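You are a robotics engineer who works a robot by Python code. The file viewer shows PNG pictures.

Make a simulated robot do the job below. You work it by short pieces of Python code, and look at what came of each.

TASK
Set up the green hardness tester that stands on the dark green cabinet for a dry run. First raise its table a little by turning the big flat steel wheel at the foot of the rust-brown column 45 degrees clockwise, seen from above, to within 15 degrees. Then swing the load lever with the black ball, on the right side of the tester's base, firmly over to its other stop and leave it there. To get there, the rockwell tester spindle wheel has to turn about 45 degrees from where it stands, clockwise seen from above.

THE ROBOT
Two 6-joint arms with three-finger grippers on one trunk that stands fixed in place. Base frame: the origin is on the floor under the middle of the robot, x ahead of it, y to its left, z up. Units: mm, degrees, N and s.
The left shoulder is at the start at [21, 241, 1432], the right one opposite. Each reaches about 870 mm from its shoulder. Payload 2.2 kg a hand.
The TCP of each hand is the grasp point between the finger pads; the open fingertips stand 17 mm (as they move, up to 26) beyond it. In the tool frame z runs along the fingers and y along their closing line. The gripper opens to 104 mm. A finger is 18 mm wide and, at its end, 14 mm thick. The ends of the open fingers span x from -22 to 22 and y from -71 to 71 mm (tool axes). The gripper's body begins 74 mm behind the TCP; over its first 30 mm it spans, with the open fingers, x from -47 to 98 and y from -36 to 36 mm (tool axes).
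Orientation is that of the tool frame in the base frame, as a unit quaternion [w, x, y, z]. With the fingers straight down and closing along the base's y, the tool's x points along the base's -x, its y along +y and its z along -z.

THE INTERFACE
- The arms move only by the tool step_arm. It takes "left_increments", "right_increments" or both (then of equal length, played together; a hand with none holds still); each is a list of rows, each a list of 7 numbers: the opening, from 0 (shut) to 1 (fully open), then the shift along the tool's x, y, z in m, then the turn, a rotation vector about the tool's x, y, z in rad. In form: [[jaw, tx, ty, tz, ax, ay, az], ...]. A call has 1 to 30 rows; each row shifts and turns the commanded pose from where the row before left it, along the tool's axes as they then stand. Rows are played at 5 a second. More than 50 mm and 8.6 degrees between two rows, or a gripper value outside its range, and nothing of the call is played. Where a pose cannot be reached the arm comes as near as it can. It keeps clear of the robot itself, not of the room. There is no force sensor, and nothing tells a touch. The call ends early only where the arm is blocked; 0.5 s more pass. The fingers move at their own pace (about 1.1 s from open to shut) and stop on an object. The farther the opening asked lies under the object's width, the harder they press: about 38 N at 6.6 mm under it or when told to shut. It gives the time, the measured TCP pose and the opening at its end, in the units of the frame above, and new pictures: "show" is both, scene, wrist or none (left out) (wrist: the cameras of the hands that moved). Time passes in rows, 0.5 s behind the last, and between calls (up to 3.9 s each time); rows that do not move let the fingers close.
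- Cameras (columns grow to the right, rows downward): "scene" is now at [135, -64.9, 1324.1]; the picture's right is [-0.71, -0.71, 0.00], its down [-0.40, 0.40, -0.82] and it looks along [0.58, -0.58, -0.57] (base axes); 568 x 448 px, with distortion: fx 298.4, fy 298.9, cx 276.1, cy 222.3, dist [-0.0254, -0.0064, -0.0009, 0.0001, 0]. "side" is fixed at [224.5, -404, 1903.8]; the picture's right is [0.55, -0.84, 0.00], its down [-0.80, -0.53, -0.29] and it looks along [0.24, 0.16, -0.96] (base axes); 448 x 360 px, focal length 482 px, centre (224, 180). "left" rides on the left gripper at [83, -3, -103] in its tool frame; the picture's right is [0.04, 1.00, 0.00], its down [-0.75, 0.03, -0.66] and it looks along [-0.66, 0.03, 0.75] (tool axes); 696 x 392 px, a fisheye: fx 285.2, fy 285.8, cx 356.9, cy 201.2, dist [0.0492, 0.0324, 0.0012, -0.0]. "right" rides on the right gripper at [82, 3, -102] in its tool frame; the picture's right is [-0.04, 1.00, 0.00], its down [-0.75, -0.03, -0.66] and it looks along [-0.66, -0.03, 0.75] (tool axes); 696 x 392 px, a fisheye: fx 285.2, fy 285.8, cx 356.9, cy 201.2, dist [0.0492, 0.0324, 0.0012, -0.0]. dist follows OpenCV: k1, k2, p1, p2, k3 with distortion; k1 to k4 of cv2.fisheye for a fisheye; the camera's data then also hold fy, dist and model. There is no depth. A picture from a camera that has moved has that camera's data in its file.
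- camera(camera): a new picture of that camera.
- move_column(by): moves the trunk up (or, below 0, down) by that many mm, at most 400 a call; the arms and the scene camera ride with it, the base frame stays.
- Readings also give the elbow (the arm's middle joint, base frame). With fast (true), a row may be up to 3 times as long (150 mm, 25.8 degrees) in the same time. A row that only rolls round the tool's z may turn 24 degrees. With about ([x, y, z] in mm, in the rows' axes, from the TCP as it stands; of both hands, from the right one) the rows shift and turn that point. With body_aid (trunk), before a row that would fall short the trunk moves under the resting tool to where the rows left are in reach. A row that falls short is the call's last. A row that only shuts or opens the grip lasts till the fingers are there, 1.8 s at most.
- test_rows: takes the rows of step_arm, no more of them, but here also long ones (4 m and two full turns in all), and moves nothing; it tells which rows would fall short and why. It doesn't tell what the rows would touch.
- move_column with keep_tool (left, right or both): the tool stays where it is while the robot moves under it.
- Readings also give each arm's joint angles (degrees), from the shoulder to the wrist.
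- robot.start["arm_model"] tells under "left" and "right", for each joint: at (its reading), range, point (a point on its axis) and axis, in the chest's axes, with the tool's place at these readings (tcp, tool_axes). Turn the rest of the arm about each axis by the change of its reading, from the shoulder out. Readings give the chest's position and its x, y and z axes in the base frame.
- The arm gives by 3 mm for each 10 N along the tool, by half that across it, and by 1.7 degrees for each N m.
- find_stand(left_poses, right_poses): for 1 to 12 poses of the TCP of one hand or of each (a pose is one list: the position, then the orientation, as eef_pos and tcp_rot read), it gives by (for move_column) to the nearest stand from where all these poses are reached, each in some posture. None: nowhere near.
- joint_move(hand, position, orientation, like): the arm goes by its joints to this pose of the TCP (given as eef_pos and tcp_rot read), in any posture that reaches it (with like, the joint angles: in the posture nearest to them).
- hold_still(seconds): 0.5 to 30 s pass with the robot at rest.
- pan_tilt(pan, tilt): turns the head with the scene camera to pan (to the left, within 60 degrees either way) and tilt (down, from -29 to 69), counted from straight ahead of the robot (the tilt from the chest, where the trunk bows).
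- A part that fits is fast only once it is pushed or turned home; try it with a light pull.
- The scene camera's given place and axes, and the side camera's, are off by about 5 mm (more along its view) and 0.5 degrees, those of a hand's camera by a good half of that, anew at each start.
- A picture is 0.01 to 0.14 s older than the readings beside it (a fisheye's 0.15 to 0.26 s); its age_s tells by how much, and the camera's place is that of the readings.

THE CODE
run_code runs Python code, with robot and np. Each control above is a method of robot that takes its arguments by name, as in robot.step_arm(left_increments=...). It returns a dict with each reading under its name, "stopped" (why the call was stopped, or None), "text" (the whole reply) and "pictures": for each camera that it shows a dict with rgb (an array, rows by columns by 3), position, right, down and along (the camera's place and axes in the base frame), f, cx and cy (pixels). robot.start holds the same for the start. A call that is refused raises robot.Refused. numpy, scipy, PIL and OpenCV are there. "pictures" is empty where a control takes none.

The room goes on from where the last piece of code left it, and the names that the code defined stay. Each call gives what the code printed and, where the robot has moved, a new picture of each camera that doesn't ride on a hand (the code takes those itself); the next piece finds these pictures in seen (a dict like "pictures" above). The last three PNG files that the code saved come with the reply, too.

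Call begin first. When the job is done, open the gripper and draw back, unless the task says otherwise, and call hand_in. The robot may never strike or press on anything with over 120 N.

Request:
begin()

```text
The code runs in /workdir/runs/start0.
time_s: 0.0
left_eef_pos: [499.2, 240.7, 993.7]
left_tcp_rot: [0.0, 0.0, 1.0, 0.0]
left_finger_gap: 104.2
left_joint angles: [24.7, 0.0, 0.0, 84.5, 0.0, -109.0, 0.0]
left_elbow: [188.5, 241.3, 1132.7]
right_eef_pos: [261.6, -371.0, 1095.5]
right_tcp_rot: [0.0, 0.0, 1.0, 0.001]
right_finger_gap: 104.3
right_joint angles: [-22.9, 81.1, 0.0, 137.0, 67.1, -80.6, 47.0]
right_elbow: [29.2, -580.6, 1372.0]
trunk travel left (down, up): [-624.0, 118.0]
chest position: [0.9, 0.2, 1432.0]
chest axes: [[1.0, 0.0002, -0.0032], [-0.0002, 1.0, 0.0001], [0.0032, -0.0001, 1.0]]
head pan, tilt: [-45.2, 34.4]
at 0 s; pictures: scene, side
```

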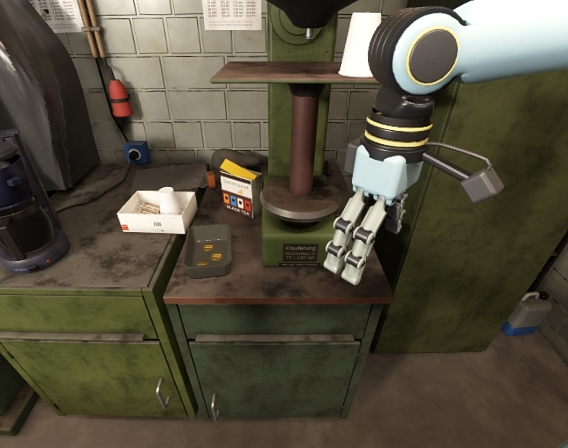

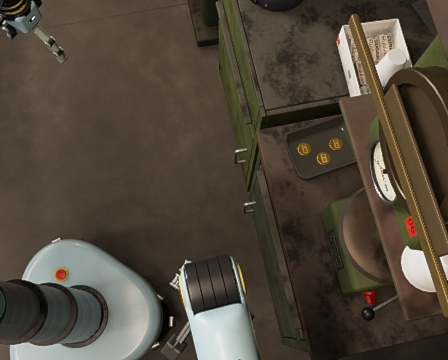

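```python
import json
from PIL import Image
s=robot.start
for k,v in s.items():
    if k not in('pictures',): print(k,':',v)
for k,p in s['pictures'].items():
    print(k,{a:b for a,b in p.items() if a!='rgb'})
def save(p,name,scale=2,crop=None):
    im=Image.fromarray(np.asarray(p['rgb']).astype(np.uint8))
    if crop: im=im.crop(crop)
    im=im.resize((int(im.width*scale),int(im.height*scale)),Image.LANCZOS); im.save(name)
save(s['pictures']['scene'],'scene.png',2)
save(s['pictures']['side'],'side.png',3)
r=robot.camera(camera='right')
print(r.keys())
print({a:b for a,b in r['pictures']['right'].items() if a!='rgb'})
save(r['pictures']['right'],'right.png',2)
```

```text
stopped : None
text : time_s: 0.0
left_eef_pos: [499.2, 240.7, 993.7]
left_tcp_rot: [0.0, 0.0, 1.0, 0.0]
left_finger_gap: 104.2
left_joint angles: [24.7, 0.0, 0.0, 84.5, 0.0, -109.0, 0.0]
left_elbow: [188.5, 241.3, 1132.7]
right_eef_pos: [261.6, -371.0, 1095.5]
right_tcp_rot: [0.0, 0.0, 1.0, 0.001]
right_finger_gap: 104.3
right_joint angles: [-22.9, 81.1, 0.0, 137.0, 67.1, -80.6, 47.0]
right_elbow: [29.2, -580.6, 1372.0]
trunk travel left (down, up): [-624.0, 118.0]
chest position: [0.9, 0.2, 1432.0]
chest axes: [[1.0, 0.0002, -0.0032], [-0.0002, 1.0, 0.0001], [0.0032, -0.0001, 1.0]]
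head pan, tilt: [-45.2, 34.4]
time_s : 0.0
left_eef_pos : [499.2, 240.7, 993.7]
left_tcp_rot : [0.0, 0.0, 1.0, 0.0]
left_finger_gap : 104.2
left_joint angles : [24.7, 0.0, 0.0, 84.5, 0.0, -109.0, 0.0]
left_elbow : [188.5, 241.3, 1132.7]
right_eef_pos : [261.6, -371.0, 1095.5]
right_tcp_rot : [0.0, 0.0, 1.0, 0.001]
right_finger_gap : 104.3
right_joint angles : [-22.9, 81.1, 0.0, 137.0, 67.1, -80.6, 47.0]
right_elbow : [29.2, -580.6, 1372.0]
trunk travel left (down, up) : [-624.0, 118.0]
chest position : [0.9, 0.2, 1432.0]
chest axes : [[1.0, 0.0002, -0.0032], [-0.0002, 1.0, 0.0001], [0.0032, -0.0001, 1.0]]
head pan, tilt : [-45.2, 34.4]
arm_model : {'left': {'at': [24.69, 0.0, 0.0, 84.46, 0.0, -108.98, -0.01], 'range': [[-66.0, 170.0], [-23.0, 147.0], [0.0, 0.0], [2.0, 144.0], [-164.0, 164.0], [-115.0, 115.0], [-172.0, 172.0]], 'point': [[19.6, 170.4, 0.2], [19.6, 241.4, 0.2], [62.6, 241.4, -93.3], [190.7, 241.3, -298.8], [296.4, 241.3, -294.3], [499.9, 241.3, -223.6], [500.1, 241.3, -278.6]], 'axis': [[0.0, -1.0, 0.0001], [0.9084, 0.0001, 0.418], [0.0, 0.0, 0.0], [0.0, -1.0, 0.0001], [-0.9446, 0.0, -0.3283], [0.0, -1.0, 0.0001], [-0.0032, 0.0001, 1.0]], 'slides': [False, False, False, False, False, False, False], 'tcp': [500.6, 241.3, -435.7], 'tool_axes': [[-1.0, 0.0001, -0.0032], [0.0001, 1.0, -0.0001], [0.0032, -0.0001, -1.0]]}, 'right': {'at': [-22.9, 81.09, 0.0, 136.96, 67.14, -80.61, 47.02], 'range': [[-66.0, 170.0], [-23.0, 147.0], [0.0, 0.0], [2.0, 144.0], [-164.0, 164.0], [-115.0, 115.0], [-172.0, 172.0]], 'point': [[19.6, -170.0, 0.3], [19.6, -241.0, 0.3], [13.4, -342.7, -14.4], [26.9, -580.1, -60.5], [114.4, -527.4, -88.4], [259.3, -371.8, -123.1], [259.5, -371.8, -178.1]], 'axis': [[0.0, -1.0, 0.0001], [-0.9213, 0.0, 0.3888], [0.0, 0.0, 0.0], [0.3841, -0.1548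, 0.9102], [0.6728, 0.7221, -0.1611], [0.7319, -0.6815, 0.0021], [0.003, 0.0001, -1.0]], 'slides': [False, False, False, False, False, False, False], 'tcp': [260.0, -371.8, -335.3], 'tool_axes': [[-1.0, -0.0003, -0.003], [-0.0003, 1.0, 0.0001], [0.003, 0.0001, -1.0]]}}
scene {'position': array([ 135. ,  -64.9, 1324.1]), 'right': array([-7.090e-01, -7.052e-01,  1.000e-04]), 'down': array([-0.399 ,  0.401 , -0.8246]), 'along': array([ 0.5815, -0.5847, -0.5657]), 'f': 298.4, 'cx': 276.1, 'cy': 222.3, 'fy': 298.9, 'dist': array([-0.0254, -0.0064, -0.0009,  0.0001,  0.    ]), 'model': 'radial', 'age_s': 0.018}
right {'position': array([ 178. , -368.7, 1196. ]), 'right': array([ 0.038 ,  0.9993, -0.0013]), 'down': array([ 0.7534, -0.0278,  0.657 ]), 'along': array([ 0.6565, -0.026 , -0.7539]), 'f': 285.2, 'cx': 356.9, 'cy': 201.2, 'fy': 285.8, 'dist': array([ 0.0492,  0.0324,  0.0012, -0.    ]), 'model': 'fisheye', 'age_s': 0.211}
left {'position': array([ 419.7,  238.2, 1095.1]), 'right': array([-4.120e-02,  9.992e-01,  7.000e-04]), 'down': array([0.7539, 0.0306, 0.6563]), 'along': array([ 0.6558,  0.0276, -0.7545]), 'f': 285.2, 'cx': 356.9, 'cy': 201.2, 'fy': 285.8, 'dist': array([ 0.0492,  0.0324,  0.0012, -0.    ]), 'model': 'fisheye', 'age_s': 0.158}
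side {'position': array([ 224.5, -404. , 1903.8]), 'right': array([ 0.5491, -0.8357,  0.    ]), 'down': array([-0.8   , -0.5257, -0.2891]), 'along': array([ 0.2416,  0.1588, -0.9573]), 'f': 482.3, 'cx': 224.0, 'cy': 180.0, 'age_s': 0.04}
dict_keys(['stopped', 'text', 'taken', 'pictures'])
{'position': array([ 178. , -368.7, 1196. ]), 'right': array([ 0.038 ,  0.9993, -0.0013]), 'down': array([ 0.7534, -0.0278,  0.657 ]), 'along': array([ 0.6565, -0.026 , -0.7539]), 'f': 285.2, 'cx': 356.9, 'cy': 201.2, 'fy': 285.8, 'dist': array([ 0.0492,  0.0324,  0.0012, -0.    ]), 'model': 'fisheye', 'age_s': 0.211}
at 0 s; pictures: scene.png, side.png, right.png
```

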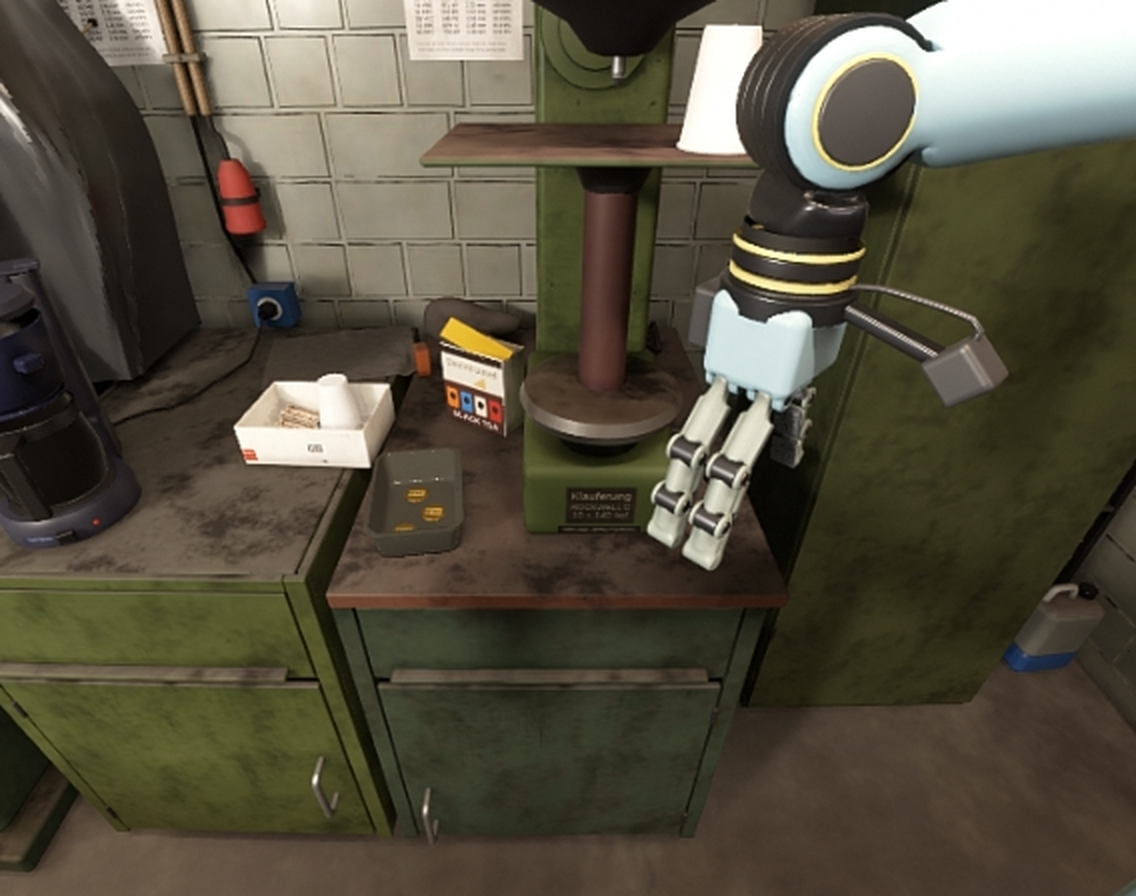

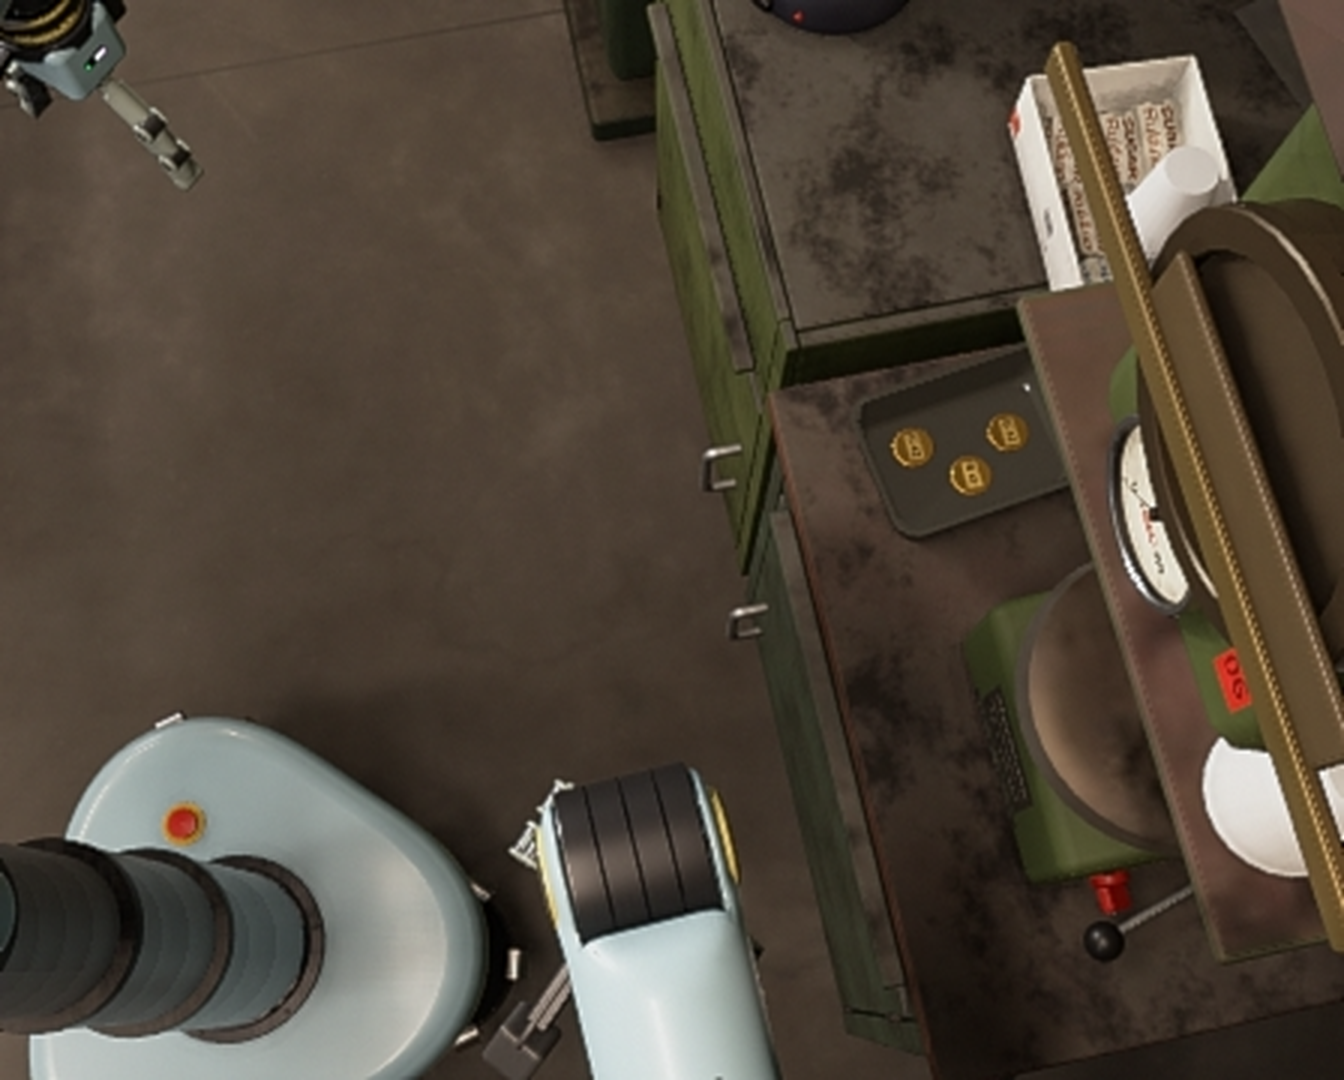

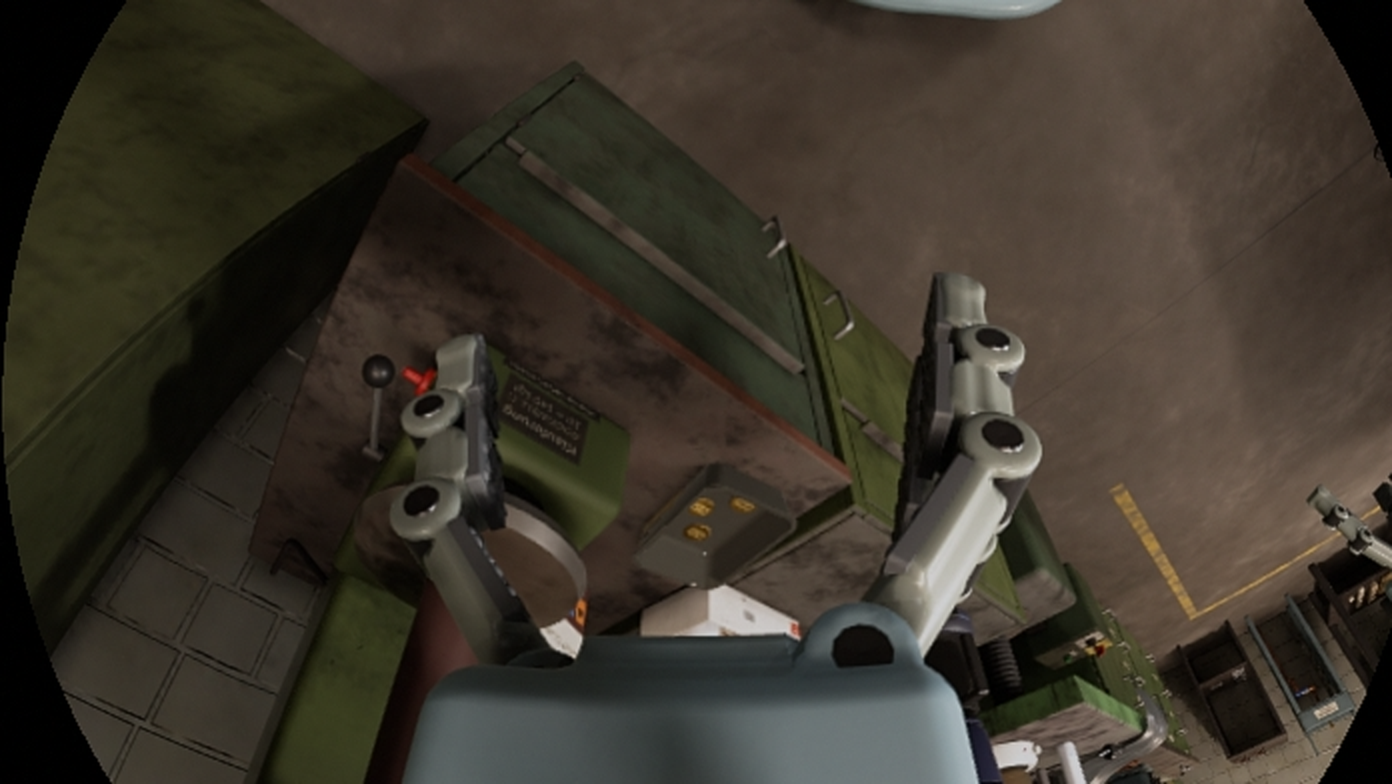

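```python
import cv2
from scipy.spatial.transform import Rotation as Rot
np.set_printoptions(precision=3,suppress=True,linewidth=150)
def K_(p): return np.array([[p['f'],0,p['cx']],[0,p.get('fy',p['f']),p['cy']],[0,0,1.]])
def R_(p): return np.array([p['right'],p['down'],p['along']],float).T
def ray(p,u,v):
    pt=np.array([[[u,v]]],float)
    m=p.get('model')
    if m=='fisheye': xy=cv2.fisheye.undistortPoints(pt,K_(p),np.array(p['dist'],float))[0,0]
    elif m=='radial': xy=cv2.undistortPoints(pt,K_(p),np.array(p['dist'],float))[0,0]
    else: xy=np.array([(u-p['cx'])/p['f'],(v-p['cy'])/p['f']])
    d=R_(p)@np.array([xy[0],xy[1],1.]); return np.array(p['position'],float),d/np.linalg.norm(d)
def proj(p,X):
    X=np.atleast_2d(np.array(X,float)); c=(X-np.array(p['position']))@R_(p)
    m=p.get('model')
    if m=='fisheye':
        r=np.hypot(c[:,0],c[:,1]); th=np.arctan2(r,c[:,2]); k=p['dist']
        td=th*(1+k[0]*th**2+k[1]*th**4+k[2]*th**6+k[3]*th**8)
        return np.c_[p['f']*td*c[:,0]/np.maximum(r,1e-9)+p['cx'],p['fy']*td*c[:,1]/np.maximum(r,1e-9)+p['cy']]
    d=np.array(p['dist'],float) if m=='radial' else np.zeros(5)
    return cv2.projectPoints(c.reshape(-1,1,3),np.zeros(3),np.zeros(3),K_(p),d)[0].reshape(-1,2)
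def tri(obs):
    A=np.zeros((3,3));b=np.zeros(3);rs=[]
    for p,u,v in obs:
        o,d=ray(p,u,v);M=np.eye(3)-np.outer(d,d);A+=M;b+=M@o;rs.append((o,M))
    X=np.linalg.solve(A,b); return X,[round(float(np.linalg.norm(M@(X-o))),1) for o,M in rs]
def onz(p,u,v,z):
    o,d=ray(p,u,v); return o+d*(z-o[2])/d[2]
P0=dict(s['pictures']); 
sc,sd,rt=P0['scene'],P0['side'],r['pictures']['right']
print('ball',tri([(sd,1104/3,941/3),(rt,377/2,371/2)]))
print('red',tri([(sd,1113/3,905/3),(rt,410/2,376/2)]))
print('cab FL',tri([(sc,328/2,595/2),(sd,772/3,393/3),(rt,851/2,478/2)]))
print('cab FR',tri([(sc,787/2,594/2),(rt,402/2,165/2)]))
print('base top FL',tri([(sc,526/2,475/2),(rt,628/2,480/2)]))
```

```text
ball (array([ 406.042, -634.952,  885.761]), [1.5, 1.5])
red (array([ 438.23 , -635.582,  850.623]), [2.8, 2.8])
cab FL (array([ 668.854, -221.696,  769.455]), [2.5, 7.3, 8.7])
cab FR (array([ 290.336, -641.05 ,  741.189]), [4.1, 4.1])
base top FL (array([ 574.606, -464.519,  859.681]), [9.6, 9.6])
at 0 s; pictures: none, as the robot has not moved
```

```python
a=robot.pan_tilt(pan=-50,tilt=5)
save(a['pictures']['scene'],'s1.png',2); S1=a['pictures']['scene']
a=robot.pan_tilt(pan=-60,tilt=35)
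save(a['pictures']['scene'],'s2.png',2); S2=a['pictures']['scene']
print(a['text'])
```

```text
time_s: 2.7
left_eef_pos: [499.3, 240.6, 993.7]
left_tcp_rot: [0.0, 0.0, 1.0, 0.0]
left_finger_gap: 104.2
left_joint angles: [24.7, 0.0, 0.0, 84.5, 0.0, -109.0, 0.0]
left_elbow: [188.5, 241.3, 1132.7]
right_eef_pos: [261.6, -371.1, 1095.5]
right_tcp_rot: [0.0, 0.0, 1.0, 0.001]
right_finger_gap: 104.3
right_joint angles: [-22.9, 81.1, 0.0, 137.0, 67.1, -80.6, 47.0]
right_elbow: [29.2, -580.6, 1372.0]
trunk travel left (down, up): [-624.0, 118.0]
chest position: [0.9, 0.2, 1432.0]
chest axes: [[1.0, 0.0, -0.0032], [0.0, 1.0, 0.0001], [0.0032, -0.0001, 1.0]]
head pan, tilt: [-60.1, 35.1]
at 3 s; pictures: scene, side, s1.png, s2.png
```

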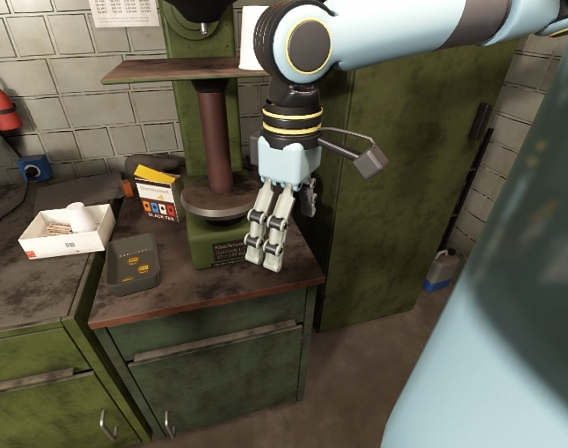

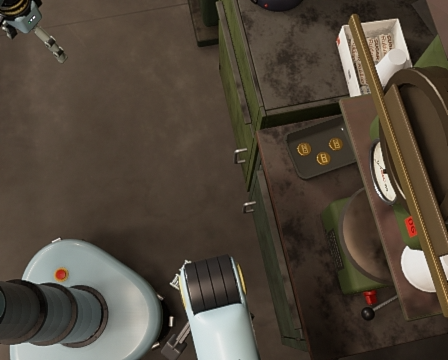

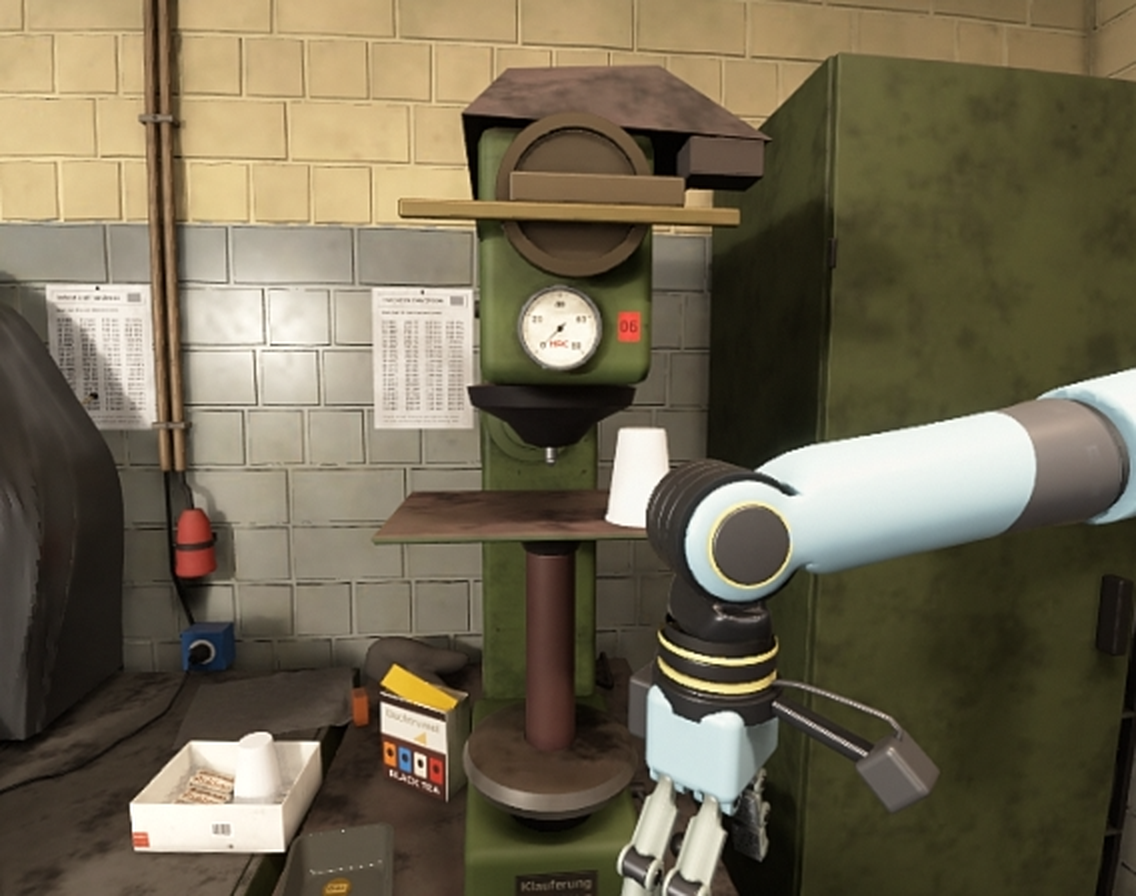

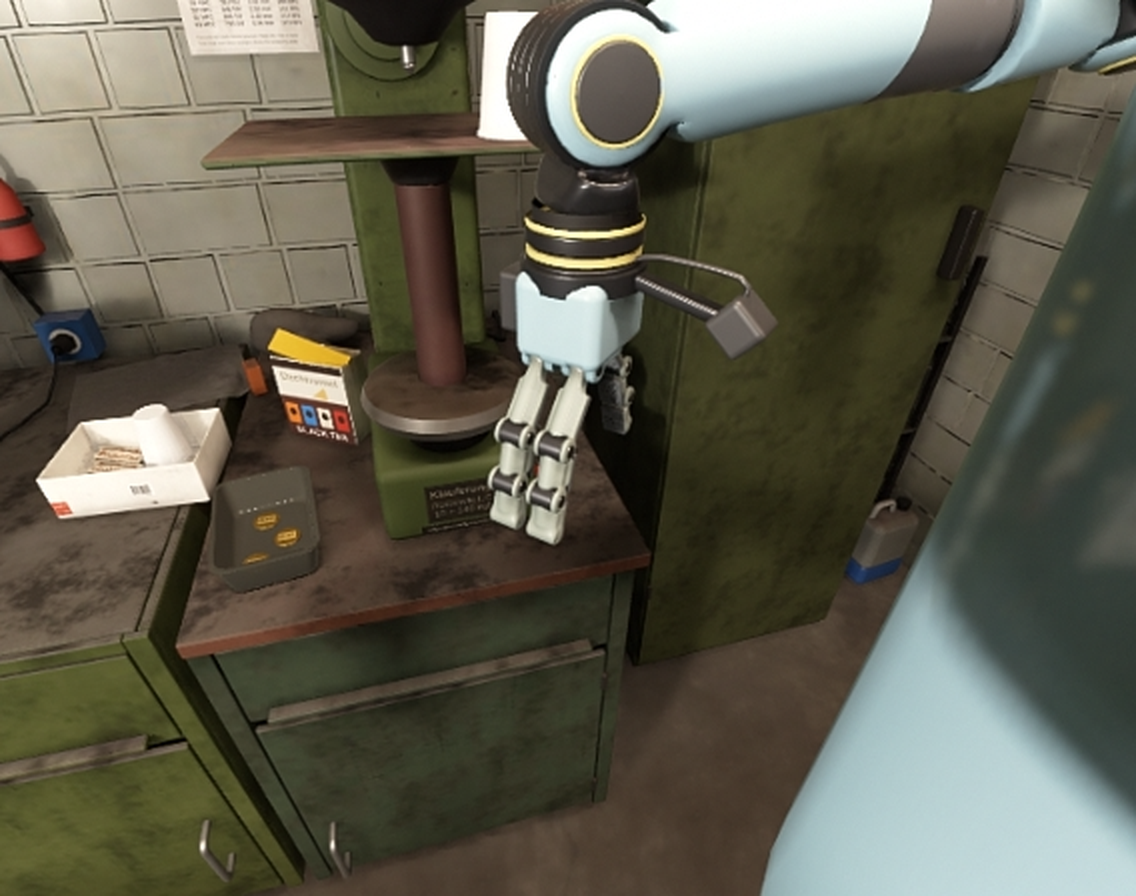

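```python
print('locker FL bottom',onz(sc,745/2,706/2,0),onz(S2,637/2,665/2,0),onz(rt,428/2,121/2,0))
print('locker FR bottom',onz(sc,972/2,702/2,0),onz(S2,826/2,618/2,0))
print('cab bottom FR',onz(sc,693/2,837/2,0),onz(S2,604/2,800/2,0),onz(rt,577/2,62/2,0))
print('table FL',tri([(sc,421/2,160/2),(sd,1020/3,297/3),(S1,374/2,539/2)]))
Xt=tri([(sc,421/2,160/2),(sd,1020/3,297/3),(S1,374/2,539/2)])[0]
print('table FR',onz(sd,1220/3,960/3,Xt[2]))
print('table BL',onz(sc,458/2,124/2,Xt[2]))
for z in (750,760,770,780):
    print(z,onz(sc,328/2,595/2,z),onz(sd,772/3,393/3,z),onz(rt,851/2,473/2,z),'|',onz(sc,787/2,594/2,z),onz(rt,402/2,165/2,z))
from scipy.optimize import least_squares
def circfit(obs,x0):
    def res(x):
        out=[]
        th=np.linspace(0,2*np.pi,1440)
        C=np.c_[x[0]+x[3]*np.cos(th),x[1]+x[3]*np.sin(th),np.full_like(th,x[2])]
        for p,pts in obs:
            uv=proj(p,C)
            for q in pts:
                d=np.linalg.norm(uv-np.array(q),axis=1);i=np.argmin(d)
                t=uv[(i+1)%1439]-uv[i-1];t/=np.linalg.norm(t)
                e=np.array(q)-uv[i];out.append(t[0]*e[1]-t[1]*e[0])
        return np.array(out)
    f=least_squares(res,x0,diff_step=1e-4);return f.x,f.fun
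obs=[(sc,np.array([(521,390),(530,405),(560,420),(600,425),(640,420),(670,408),(540,366),(660,368)])/2),
     (sd,np.array([(1092,570),(1050,610),(1030,670),(1040,740),(1080,800),(1150,838)])/3)]
print(circfit(obs,[570,-560,930,100]))
```

```text
locker FL bottom [ 383.159 -972.842   -0.   ] [ 384.47  -976.505    0.   ] [ 396.378 -993.68     0.   ]
locker FR bottom [  -13.616 -1368.822     0.   ] [   -8.666 -1369.005     0.   ]
cab bottom FR [ 307.536 -641.718    0.   ] [ 313.764 -640.775   -0.   ] [ 318.323 -646.607    0.   ]
table FL (array([ 594.406, -371.354, 1240.435]), [0.7, 1.3, 1.0])
table FR [ 362.972 -601.701 1240.435]
table BL [ 767.971 -544.312 1240.435]
750 [ 689.682 -225.407  750.   ] [ 673.158 -211.953  750.   ] [ 683.451 -225.254  750.   ] | [ 283.785 -631.388  750.   ] [ 292.341 -636.339  750.   ]
760 [ 680.02  -222.611  760.   ] [ 669.27  -213.617  760.   ] [ 672.118 -228.47   760.   ] | [ 281.193 -621.521  760.   ] [ 289.778 -630.338  760.   ]
770 [ 670.359 -219.815  770.   ] [ 665.381 -215.282  770.   ] [ 660.785 -231.686  770.   ] | [ 278.602 -611.653  770.   ] [ 287.214 -624.337  770.   ]
780 [ 660.697 -217.02   780.   ] [ 661.492 -216.946  780.   ] [ 649.452 -234.903  780.   ] | [ 276.01  -601.786  780.   ] [ 284.65  -618.337  780.   ]
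(array([ 561.364, -584.177,  956.777,   98.826]), array([ 1.963,  1.441,  0.201, -1.066, -1.948, -1.215, -0.599, -1.176, -1.277, -0.779, -0.358,  0.522,  1.373,  1.05 ]))
at 3 s; pictures: none, as the robot has not moved
```

```python
AM=s['arm_model']['right']
def fk(q,chest=np.array([0.9,0.2,1432.]),pts=False):
    R=np.eye(3);t=np.zeros(3);P=[]
    for i in range(7):
        ax=np.array(AM['axis'][i],float);p=np.array(AM['point'][i],float)
        P.append(R@p+t)
        if np.linalg.norm(ax)<.5: continue
        Ri=Rot.from_rotvec(ax/np.linalg.norm(ax)*np.radians(q[i]-AM['at'][i])).as_matrix()
        t=R@(p-Ri@p)+t;R=R@Ri
    CA=np.array(s['chest axes']).T
    X=CA@(R@np.array(AM['tcp'])+t)+chest;RR=CA@R@np.array(AM['tool_axes']).T
    if pts: return X,RR,[CA@p+chest for p in P]
    return X,RR
idx=[0,1,3,4,5,6]
lo=np.array([AM['range'][i][0] for i in idx]);hi=np.array([AM['range'][i][1] for i in idx])
def ik(X,R,q0,cz=1432.):
    def full(x): q=np.zeros(7);q[idx]=x;return q
    def res(x):
        a,b=fk(full(x),np.array([.9,.2,cz]));return np.r_[a-X,200*Rot.from_matrix(b@R.T).as_rotvec()]
    f=least_squares(res,np.clip(np.array(q0,float)[idx],lo+.1,hi-.1),bounds=(lo,hi));return full(f.x),np.linalg.norm(f.fun)
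def ikall(X,R,cz=1432.,n=25):
    rng=np.random.default_rng(0);out=[]
    for _ in range(n):
        q0=np.zeros(7);q0[idx]=rng.uniform(lo,hi);q,e=ik(X,R,q0,cz)
        if e<1 and not any(np.abs(q-o).max()<3 for o in out): out.append(q)
    return out
def q2R(q): return Rot.from_quat([q[1],q[2],q[3],q[0]]).as_matrix()
def R2q(R): q=Rot.from_matrix(R).as_quat();return [q[3],q[0],q[1],q[2]]
U=np.array([-.7071,-.7071,0]);W=np.array([.7071,-.7071,0]);Z=np.array([0,0,1.])
C=np.array([563.,-578,0])
def T(u,w,z): return C+u*U+w*W+z*Z
def toT(X): d=np.array(X)-C;return np.array([d@U,d@W,d[2]])
def Rzx(z,x):
    z=np.array(z,float);z/=np.linalg.norm(z);x=np.array(x,float);x-=z*(x@z);x/=np.linalg.norm(x);return np.c_[x,np.cross(z,x),z]
def radial(az): a=np.radians(az);return -W*np.cos(a)+U*np.sin(a)
print(fk(s['right_joint angles']))
for cz in (1432,1300,1200):
  for sgn in (1,-1):
    for az in (25,-20):
        rr=radial(az);R=Rzx(-rr,sgn*np.cross(Z,rr));X=C+rr*85+Z*940
        print(cz,sgn,az,'y=',R[:,1].round(),[ (q.round().tolist(),fk(q,np.array([.9,.2,cz]),True)[2][3].round().tolist()) for q in ikall(X,R,cz,12)])
```

```text
(array([ 259.94 , -371.403, 1095.933]), array([[-1.   , -0.002,  0.001],
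       [-0.002,  1.   , -0.   ],
       [-0.001, -0.   , -1.   ]]))
1432 1 25 y= [-0.  0. -1.] [([-2.0, 26.0, 0.0, 58.0, -140.0, -31.0, 82.0], [37.0, -392.0, 1123.0]), ([-2.0, 26.0, 0.0, 58.0, 40.0, 31.0, -98.0], [37.0, -392.0, 1123.0])]
1432 1 -20 y= [ 0. -0. -1.] [([24.0, 6.0, 0.0, 34.0, -101.0, -64.0, 36.0], [185.0, -278.0, 1132.0]), ([24.0, 6.0, 0.0, 34.0, 79.0, 64.0, -144.0], [185.0, -278.0, 1132.0])]
1432 -1 25 y= [0. 0. 1.] [([-2.0, 26.0, 0.0, 58.0, 40.0, 31.0, 82.0], [37.0, -392.0, 1123.0]), ([-2.0, 26.0, 0.0, 59.0, -140.0, -31.0, -98.0], [37.0, -392.0, 1123.0])]
1432 -1 -20 y= [0. 0. 1.] [([24.0, 6.0, 0.0, 34.0, 79.0, 64.0, 36.0], [185.0, -278.0, 1132.0]), ([24.0, 6.0, 0.0, 34.0, -101.0, -64.0, -144.0], [185.0, -278.0, 1132.0])]
1300 1 25 y= [-0.  0. -1.] [([-15.0, 40.0, 0.0, 91.0, 98.0, 25.0, -145.0], [-18.0, -462.0, 1039.0]), ([-15.0, 40.0, 0.0, 92.0, -82.0, -25.0, 35.0], [-18.0, -462.0, 1039.0])]
1300 1 -20 y= [ 0. -0. -1.] [([12.0, 9.0, 0.0, 77.0, -82.0, -63.0, 1.0], [121.0, -293.0, 975.0])]
1300 -1 25 y= [0. 0. 1.] [([-15.0, 40.0, 0.0, 92.0, 98.0, 25.0, 35.0], [-18.0, -462.0, 1039.0]), ([-15.0, 40.0, 0.0, 92.0, -82.0, -25.0, -145.0], [-18.0, -462.0, 1039.0])]
1300 -1 -20 y= [0. 0. 1.] [([12.0, 9.0, 0.0, 77.0, 98.0, 63.0, 1.0], [121.0, -293.0, 975.0])]
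1200 1 25 y= [-0.  0. -1.] [([-22.0, 59.0, 0.0, 108.0, 128.0, 37.0, -160.0], [-18.0, -534.0, 1024.0]), ([-22.0, 59.0, 0.0, 108.0, -52.0, -37.0, 20.0], [-18.0, -534.0, 1024.0])]
1200 1 -20 y= [ 0. -0. -1.] [([13.0, 11.0, 0.0, 94.0, -71.0, -67.0, -18.0], [125.0, -307.0, 879.0]), ([13.0, 11.0, 0.0, 94.0, 109.0, 67.0, 162.0], [125.0, -307.0, 879.0])]
1200 -1 25 y= [0. 0. 1.] [([-22.0, 59.0, 0.0, 108.0, 128.0, 37.0, 20.0], [-18.0, -534.0, 1024.0]), ([-22.0, 59.0, 0.0, 108.0, -52.0, -37.0, -160.0], [-18.0, -534.0, 1024.0])]
1200 -1 -20 y= [0. 0. 1.] [([13.0, 11.0, 0.0, 94.0, 109.0, 67.0, -18.0], [125.0, -307.0, 879.0]), ([13.0, 11.0, 0.0, 94.0, -71.0, -67.0, 162.0], [125.0, -307.0, 879.0])]
at 3 s; pictures: none, as the robot has not moved
```

```python
def cz_(): return last['chest position'][2]
last=a
def pose(): return np.array(last['right_eef_pos'],float),q2R(last['right_tcp_rot'])
def status(a):
    X=np.array(a['right_eef_pos']);R=q2R(a['right_tcp_rot'])
    print('t',a['time_s'],'stop',a['stopped'],'uwz',toT(X).round(1),'gap',a['right_finger_gap'],'q',a['right_joint angles'],'elb',toT(a['right_elbow']).round(),'cz',a['chest position'][2])
    M=np.array([U,W,Z])@R;print('  x',M[:,0],'y',M[:,1],'z',M[:,2])
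def cam(n='right'): return robot.camera(camera=n)['pictures'][n]
rr=radial(15);Rv=Rzx(-rr,-np.cross(Z,rr));Xv=C+rr*240+Z*945
sol=ikall(Xv,Rv,1432);print(sol)
qv=[q for q in sol if q[4]>0][0]
q0=np.array(last['right_joint angles'])
for t in np.linspace(0,1,7):
    X,R,P=fk(q0+(qv-q0)*t,pts=True);print(toT(X).round(),toT(P[5]).round(),toT(P[3]).round())
```

```text
[array([-25.194,  16.475,   0.   ,  86.714,  66.172,  39.738,  48.283]), array([ -25.2  ,   16.479,    0.   ,   86.732, -113.8  ,  -39.738, -131.745])]
[  68. -360. 1096.] [  68. -361. 1308.] [ 380. -377. 1371.]
[  -3. -341. 1067.] [  81. -333. 1262.] [ 386. -406. 1314.]
[ -51. -302. 1055.] [  97. -318. 1206.] [ 384. -443. 1261.]
[ -65. -255. 1043.] [ 112. -319. 1142.] [ 374. -485. 1213.]
[ -43. -217. 1023.] [ 122. -339. 1074.] [ 355. -533. 1174.]
[   4. -205.  988.] [ 125. -378. 1007.] [ 328. -583. 1143.]
[  62. -232.  945.] [ 117. -437.  945.] [ 294. -633. 1122.]
at 3 s; pictures: none, as the robot has not moved
```

```python
last=robot.joint_move(hand='right',position=Xv.tolist(),orientation=[float(x) for x in R2q(Rv)],like=qv.tolist());status(last)
last=robot.pan_tilt(pan=-50,tilt=35);S3=last['pictures']['scene']
H1=cam();save(H1,'h1.png',2);save(S3,'s3.png',4,(180,120,440,320))
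```

```text
t 5.8 stop None uwz [  60.8 -232.2  945.6] gap 104.3 q [-25.3, 16.4, 0.0, 87.0, 66.4, 39.6, 47.9] elb [ 290. -636. 1123.] cz 1432.0
  x [-0.966 -0.259 -0.001] y [-0.001  0.002  1.   ] z [-0.259  0.966 -0.002]
at 7 s; pictures: scene, side, h1.png, s3.png
```

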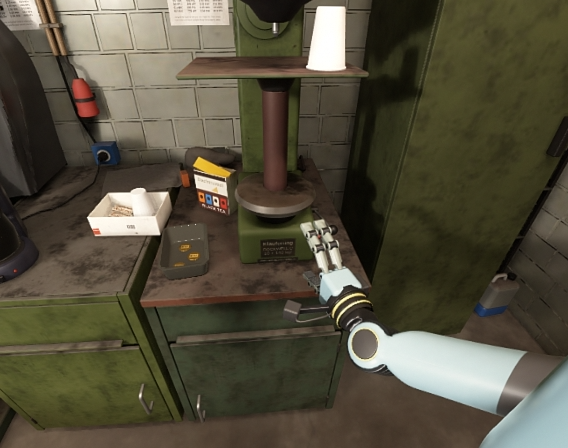

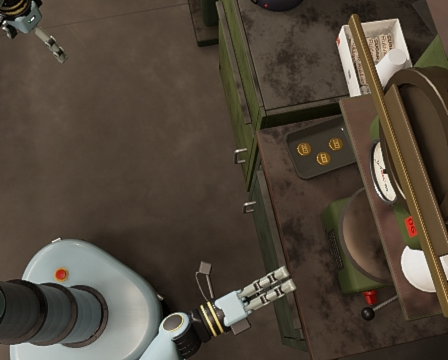

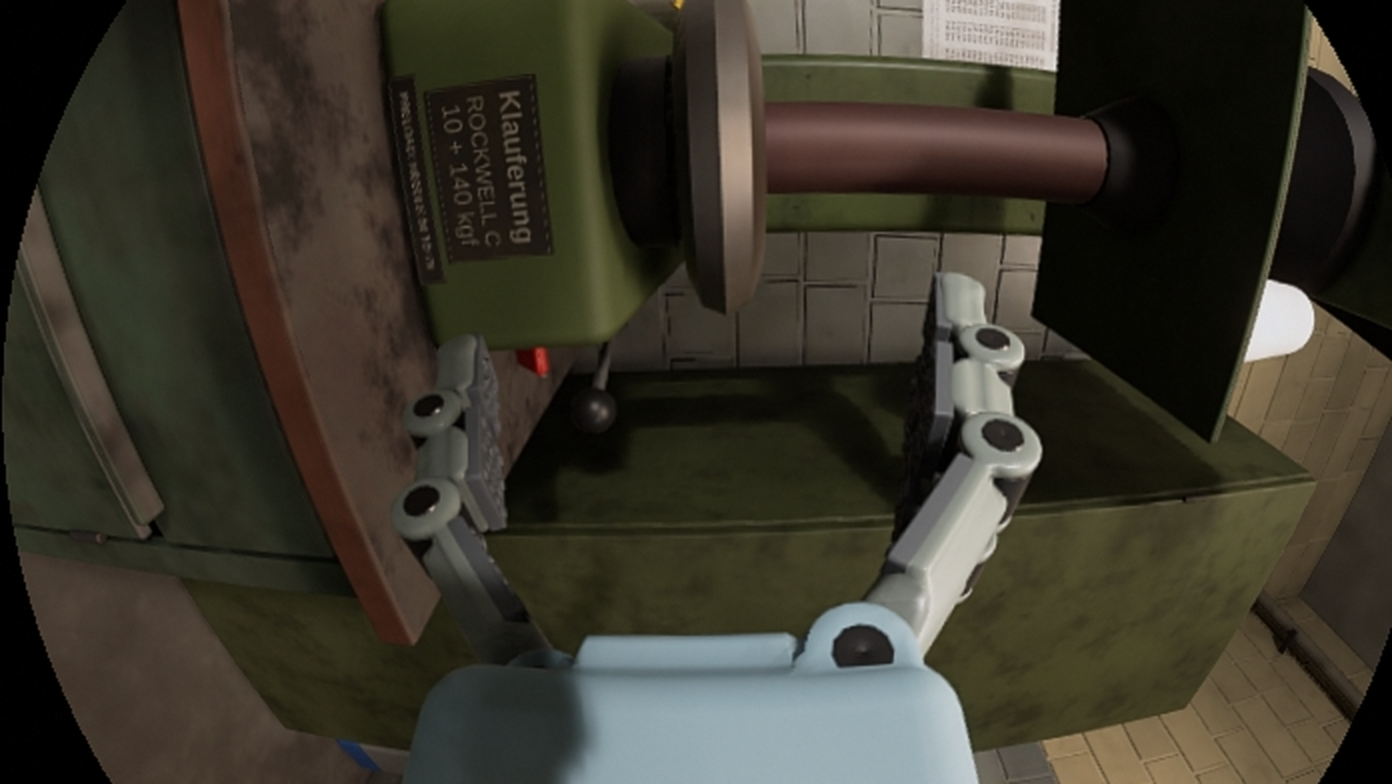

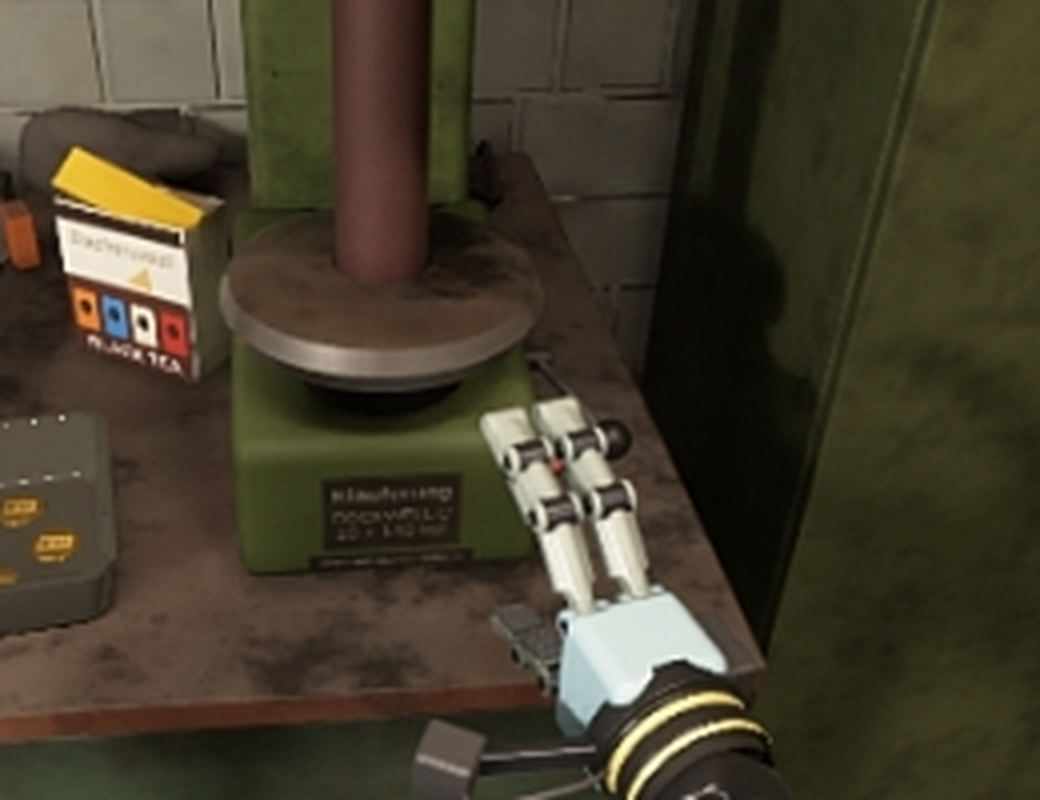

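```python
JAW=1.0
def rows_to(X0,R0,X1,R1,jaw,step=15,astep=4):
    rv=Rot.from_matrix(R0.T@R1).as_rotvec()
    n=int(max(1,np.ceil(np.linalg.norm(X1-X0)/step),np.ceil(np.degrees(np.linalg.norm(rv))/astep)))
    out=[];R=R0.copy();dR=Rot.from_rotvec(rv/n).as_matrix()
    for i in range(n):
        out.append([float(jaw)]+(R.T@(X1-X0)/n/1000).tolist()+(rv/n).tolist());R=R@dR
    return out
def play(rows,verbose=True):
    global last
    for i in range(0,len(rows),30):
        last=robot.step_arm(right_increments=rows[i:i+30])
        if last['stopped']: print('STOPPED',last['stopped'],last['text']);break
    if verbose: status(last)
    return last
def goto(X,R=None,jaw=None,step=15,astep=4,test=True,verbose=True):
    global JAW
    X0,R0=pose()
    if R is None:R=R0
    if jaw is not None: JAW=jaw
    rows=rows_to(X0,R0,np.array(X,float),R,JAW,step,astep)
    return play(rows,verbose)
def Raz(az): rr=radial(az);return Rzx(-rr,-np.cross(Z,rr))
X0,R0=pose()
print(robot.test_rows(right_increments=rows_to(X0,R0,T(60,-225,945),Raz(40),1))['text'])
goto(T(60,-225,945),Raz(40));H2=cam();save(H2,'h2.png',2)
goto(T(60,-225,1040),Raz(40));H3=cam();save(H3,'h3.png',2)
```

```text
every row is in reach
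t 8.8 stop None uwz [  61.9 -223.7  944.1] gap 104.3 q [-27.0, 28.3, 0.0, 80.2, 30.3, 35.8, 90.8] elb [ 337. -587. 1149.] cz 1432.0
  x [-0.767 -0.642  0.   ] y [ 0.001 -0.001  1.   ] z [-0.642  0.767  0.002]
t 10.7 stop None uwz [  58.2 -224.2 1038.2] gap 104.3 q [-38.1, 41.3, 0.0, 102.7, 64.9, 31.7, 64.9] elb [ 400. -555. 1209.] cz 1432.0
  x [-0.767 -0.642  0.   ] y [ 0.001 -0.001  1.   ] z [-0.642  0.767  0.002]
at 11 s; pictures: scene, side, h2.png, h3.png
```

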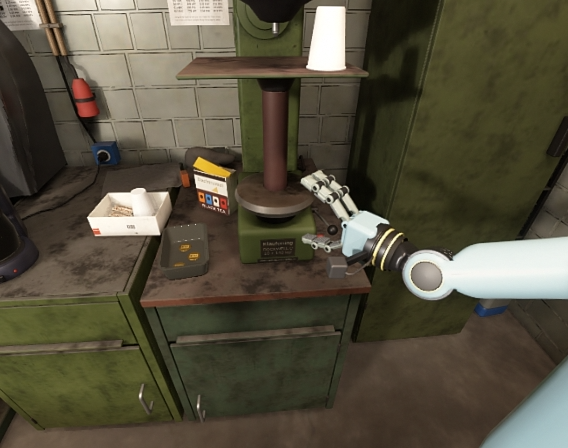

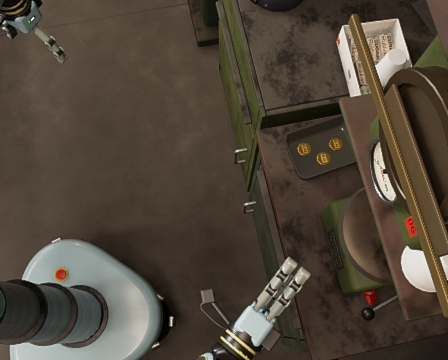

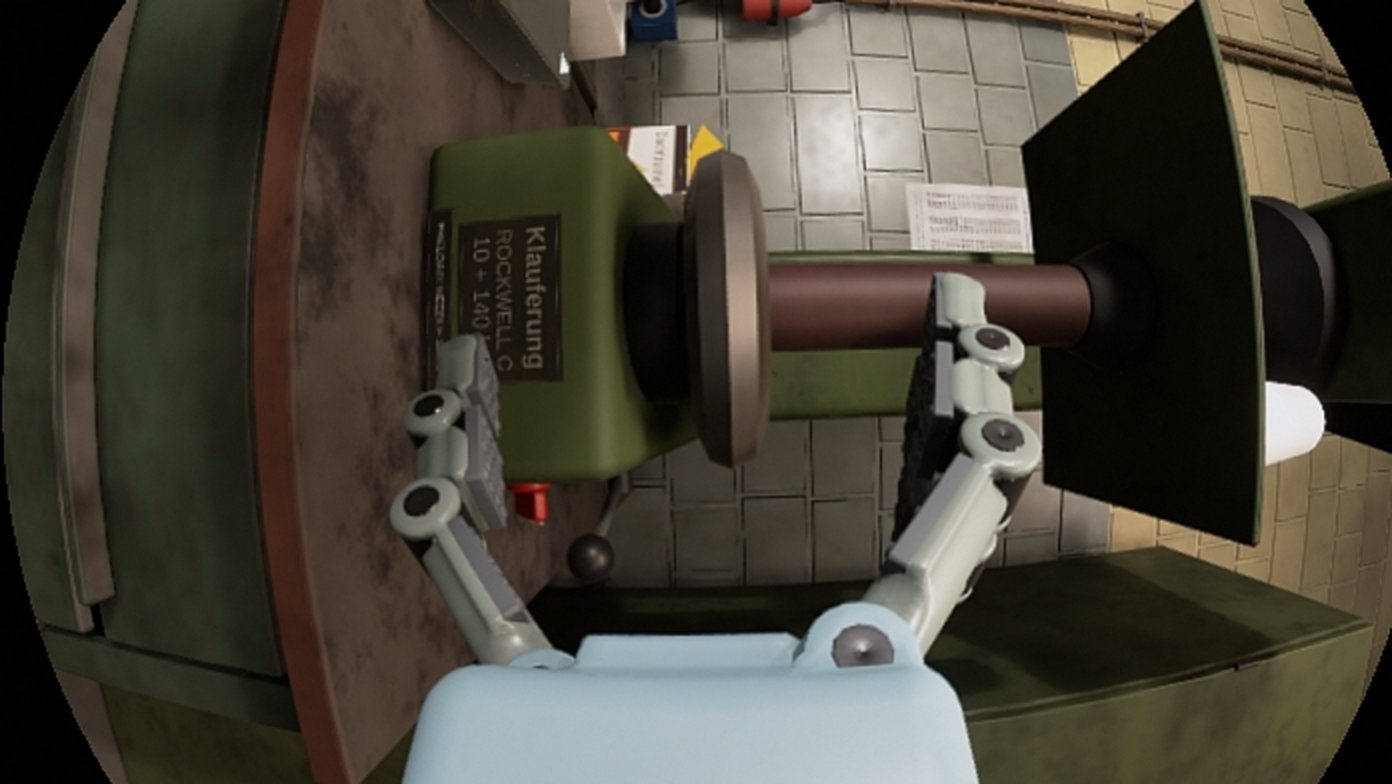

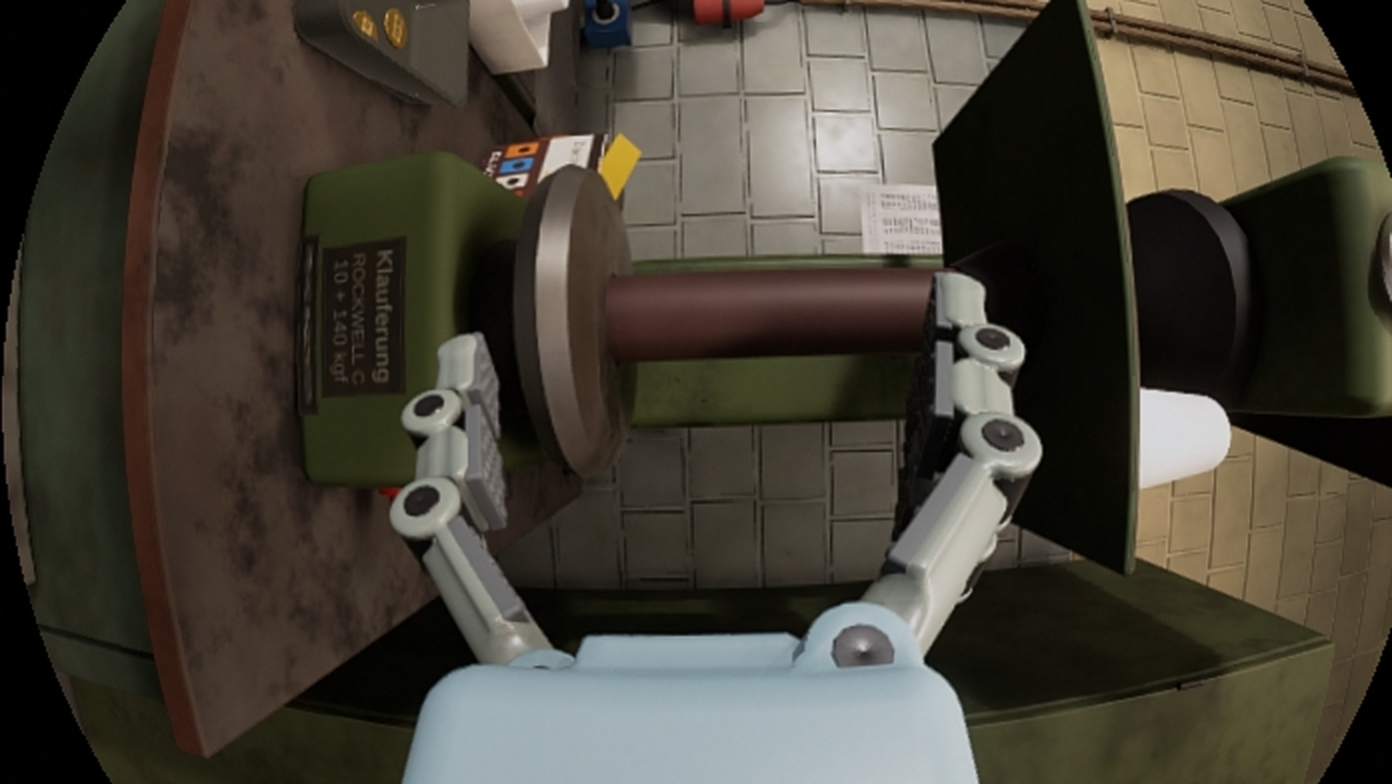

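```python
X0,R0=pose()
print(robot.test_rows(right_increments=rows_to(X0,R0,T(230,-170,1010),Raz(75),1,30,6))['text'])
```

```text
every row is in reach
at 11 s; pictures: scene, side
```

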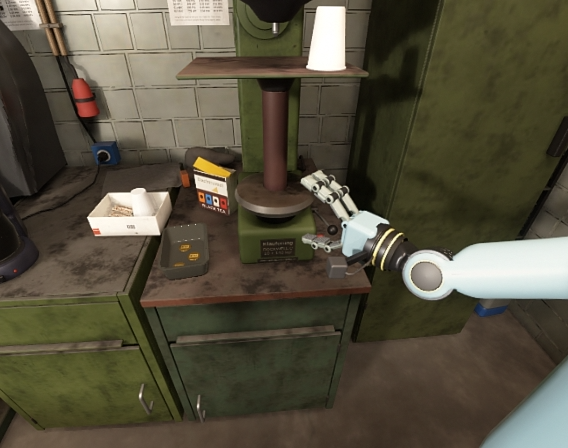

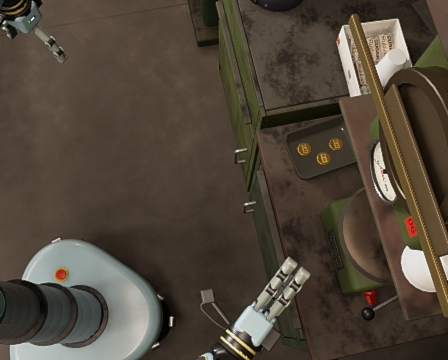

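```python
goto(T(230,-170,1030),Raz(75),step=20,astep=4);H4=cam();save(H4,'h4.png',2)
goto(T(260,-130,915),Raz(85),step=20,astep=4);H5=cam();save(H5,'h5.png',2)
S4=cam('scene');save(S4,'s4.png',5,(200,130,400,290))
```

```text
t 13.2 stop None uwz [ 231.2 -171.3 1032.2] gap 104.3 q [-24.8, 55.9, 0.0, 45.5, 1.0, 82.7, 138.7] elb [ 381. -457. 1246.] cz 1432.0
  x [-0.257 -0.966  0.005] y [-0.006  0.007  1.   ] z [-0.966  0.257 -0.008]
t 14.9 stop None uwz [ 236.  -163.2 1009.5] gap 104.3 q [-0.7, 49.9, 0.0, 15.8, -19.5, 100.0, 140.8] elb [ 311. -417. 1209.] cz 1432.1
  x [-0.221 -0.975  0.001] y [0.006 0.    1.   ] z [-0.975  0.221  0.006]
at 15 s; pictures: scene, side, h4.png, h5.png, s4.png
```

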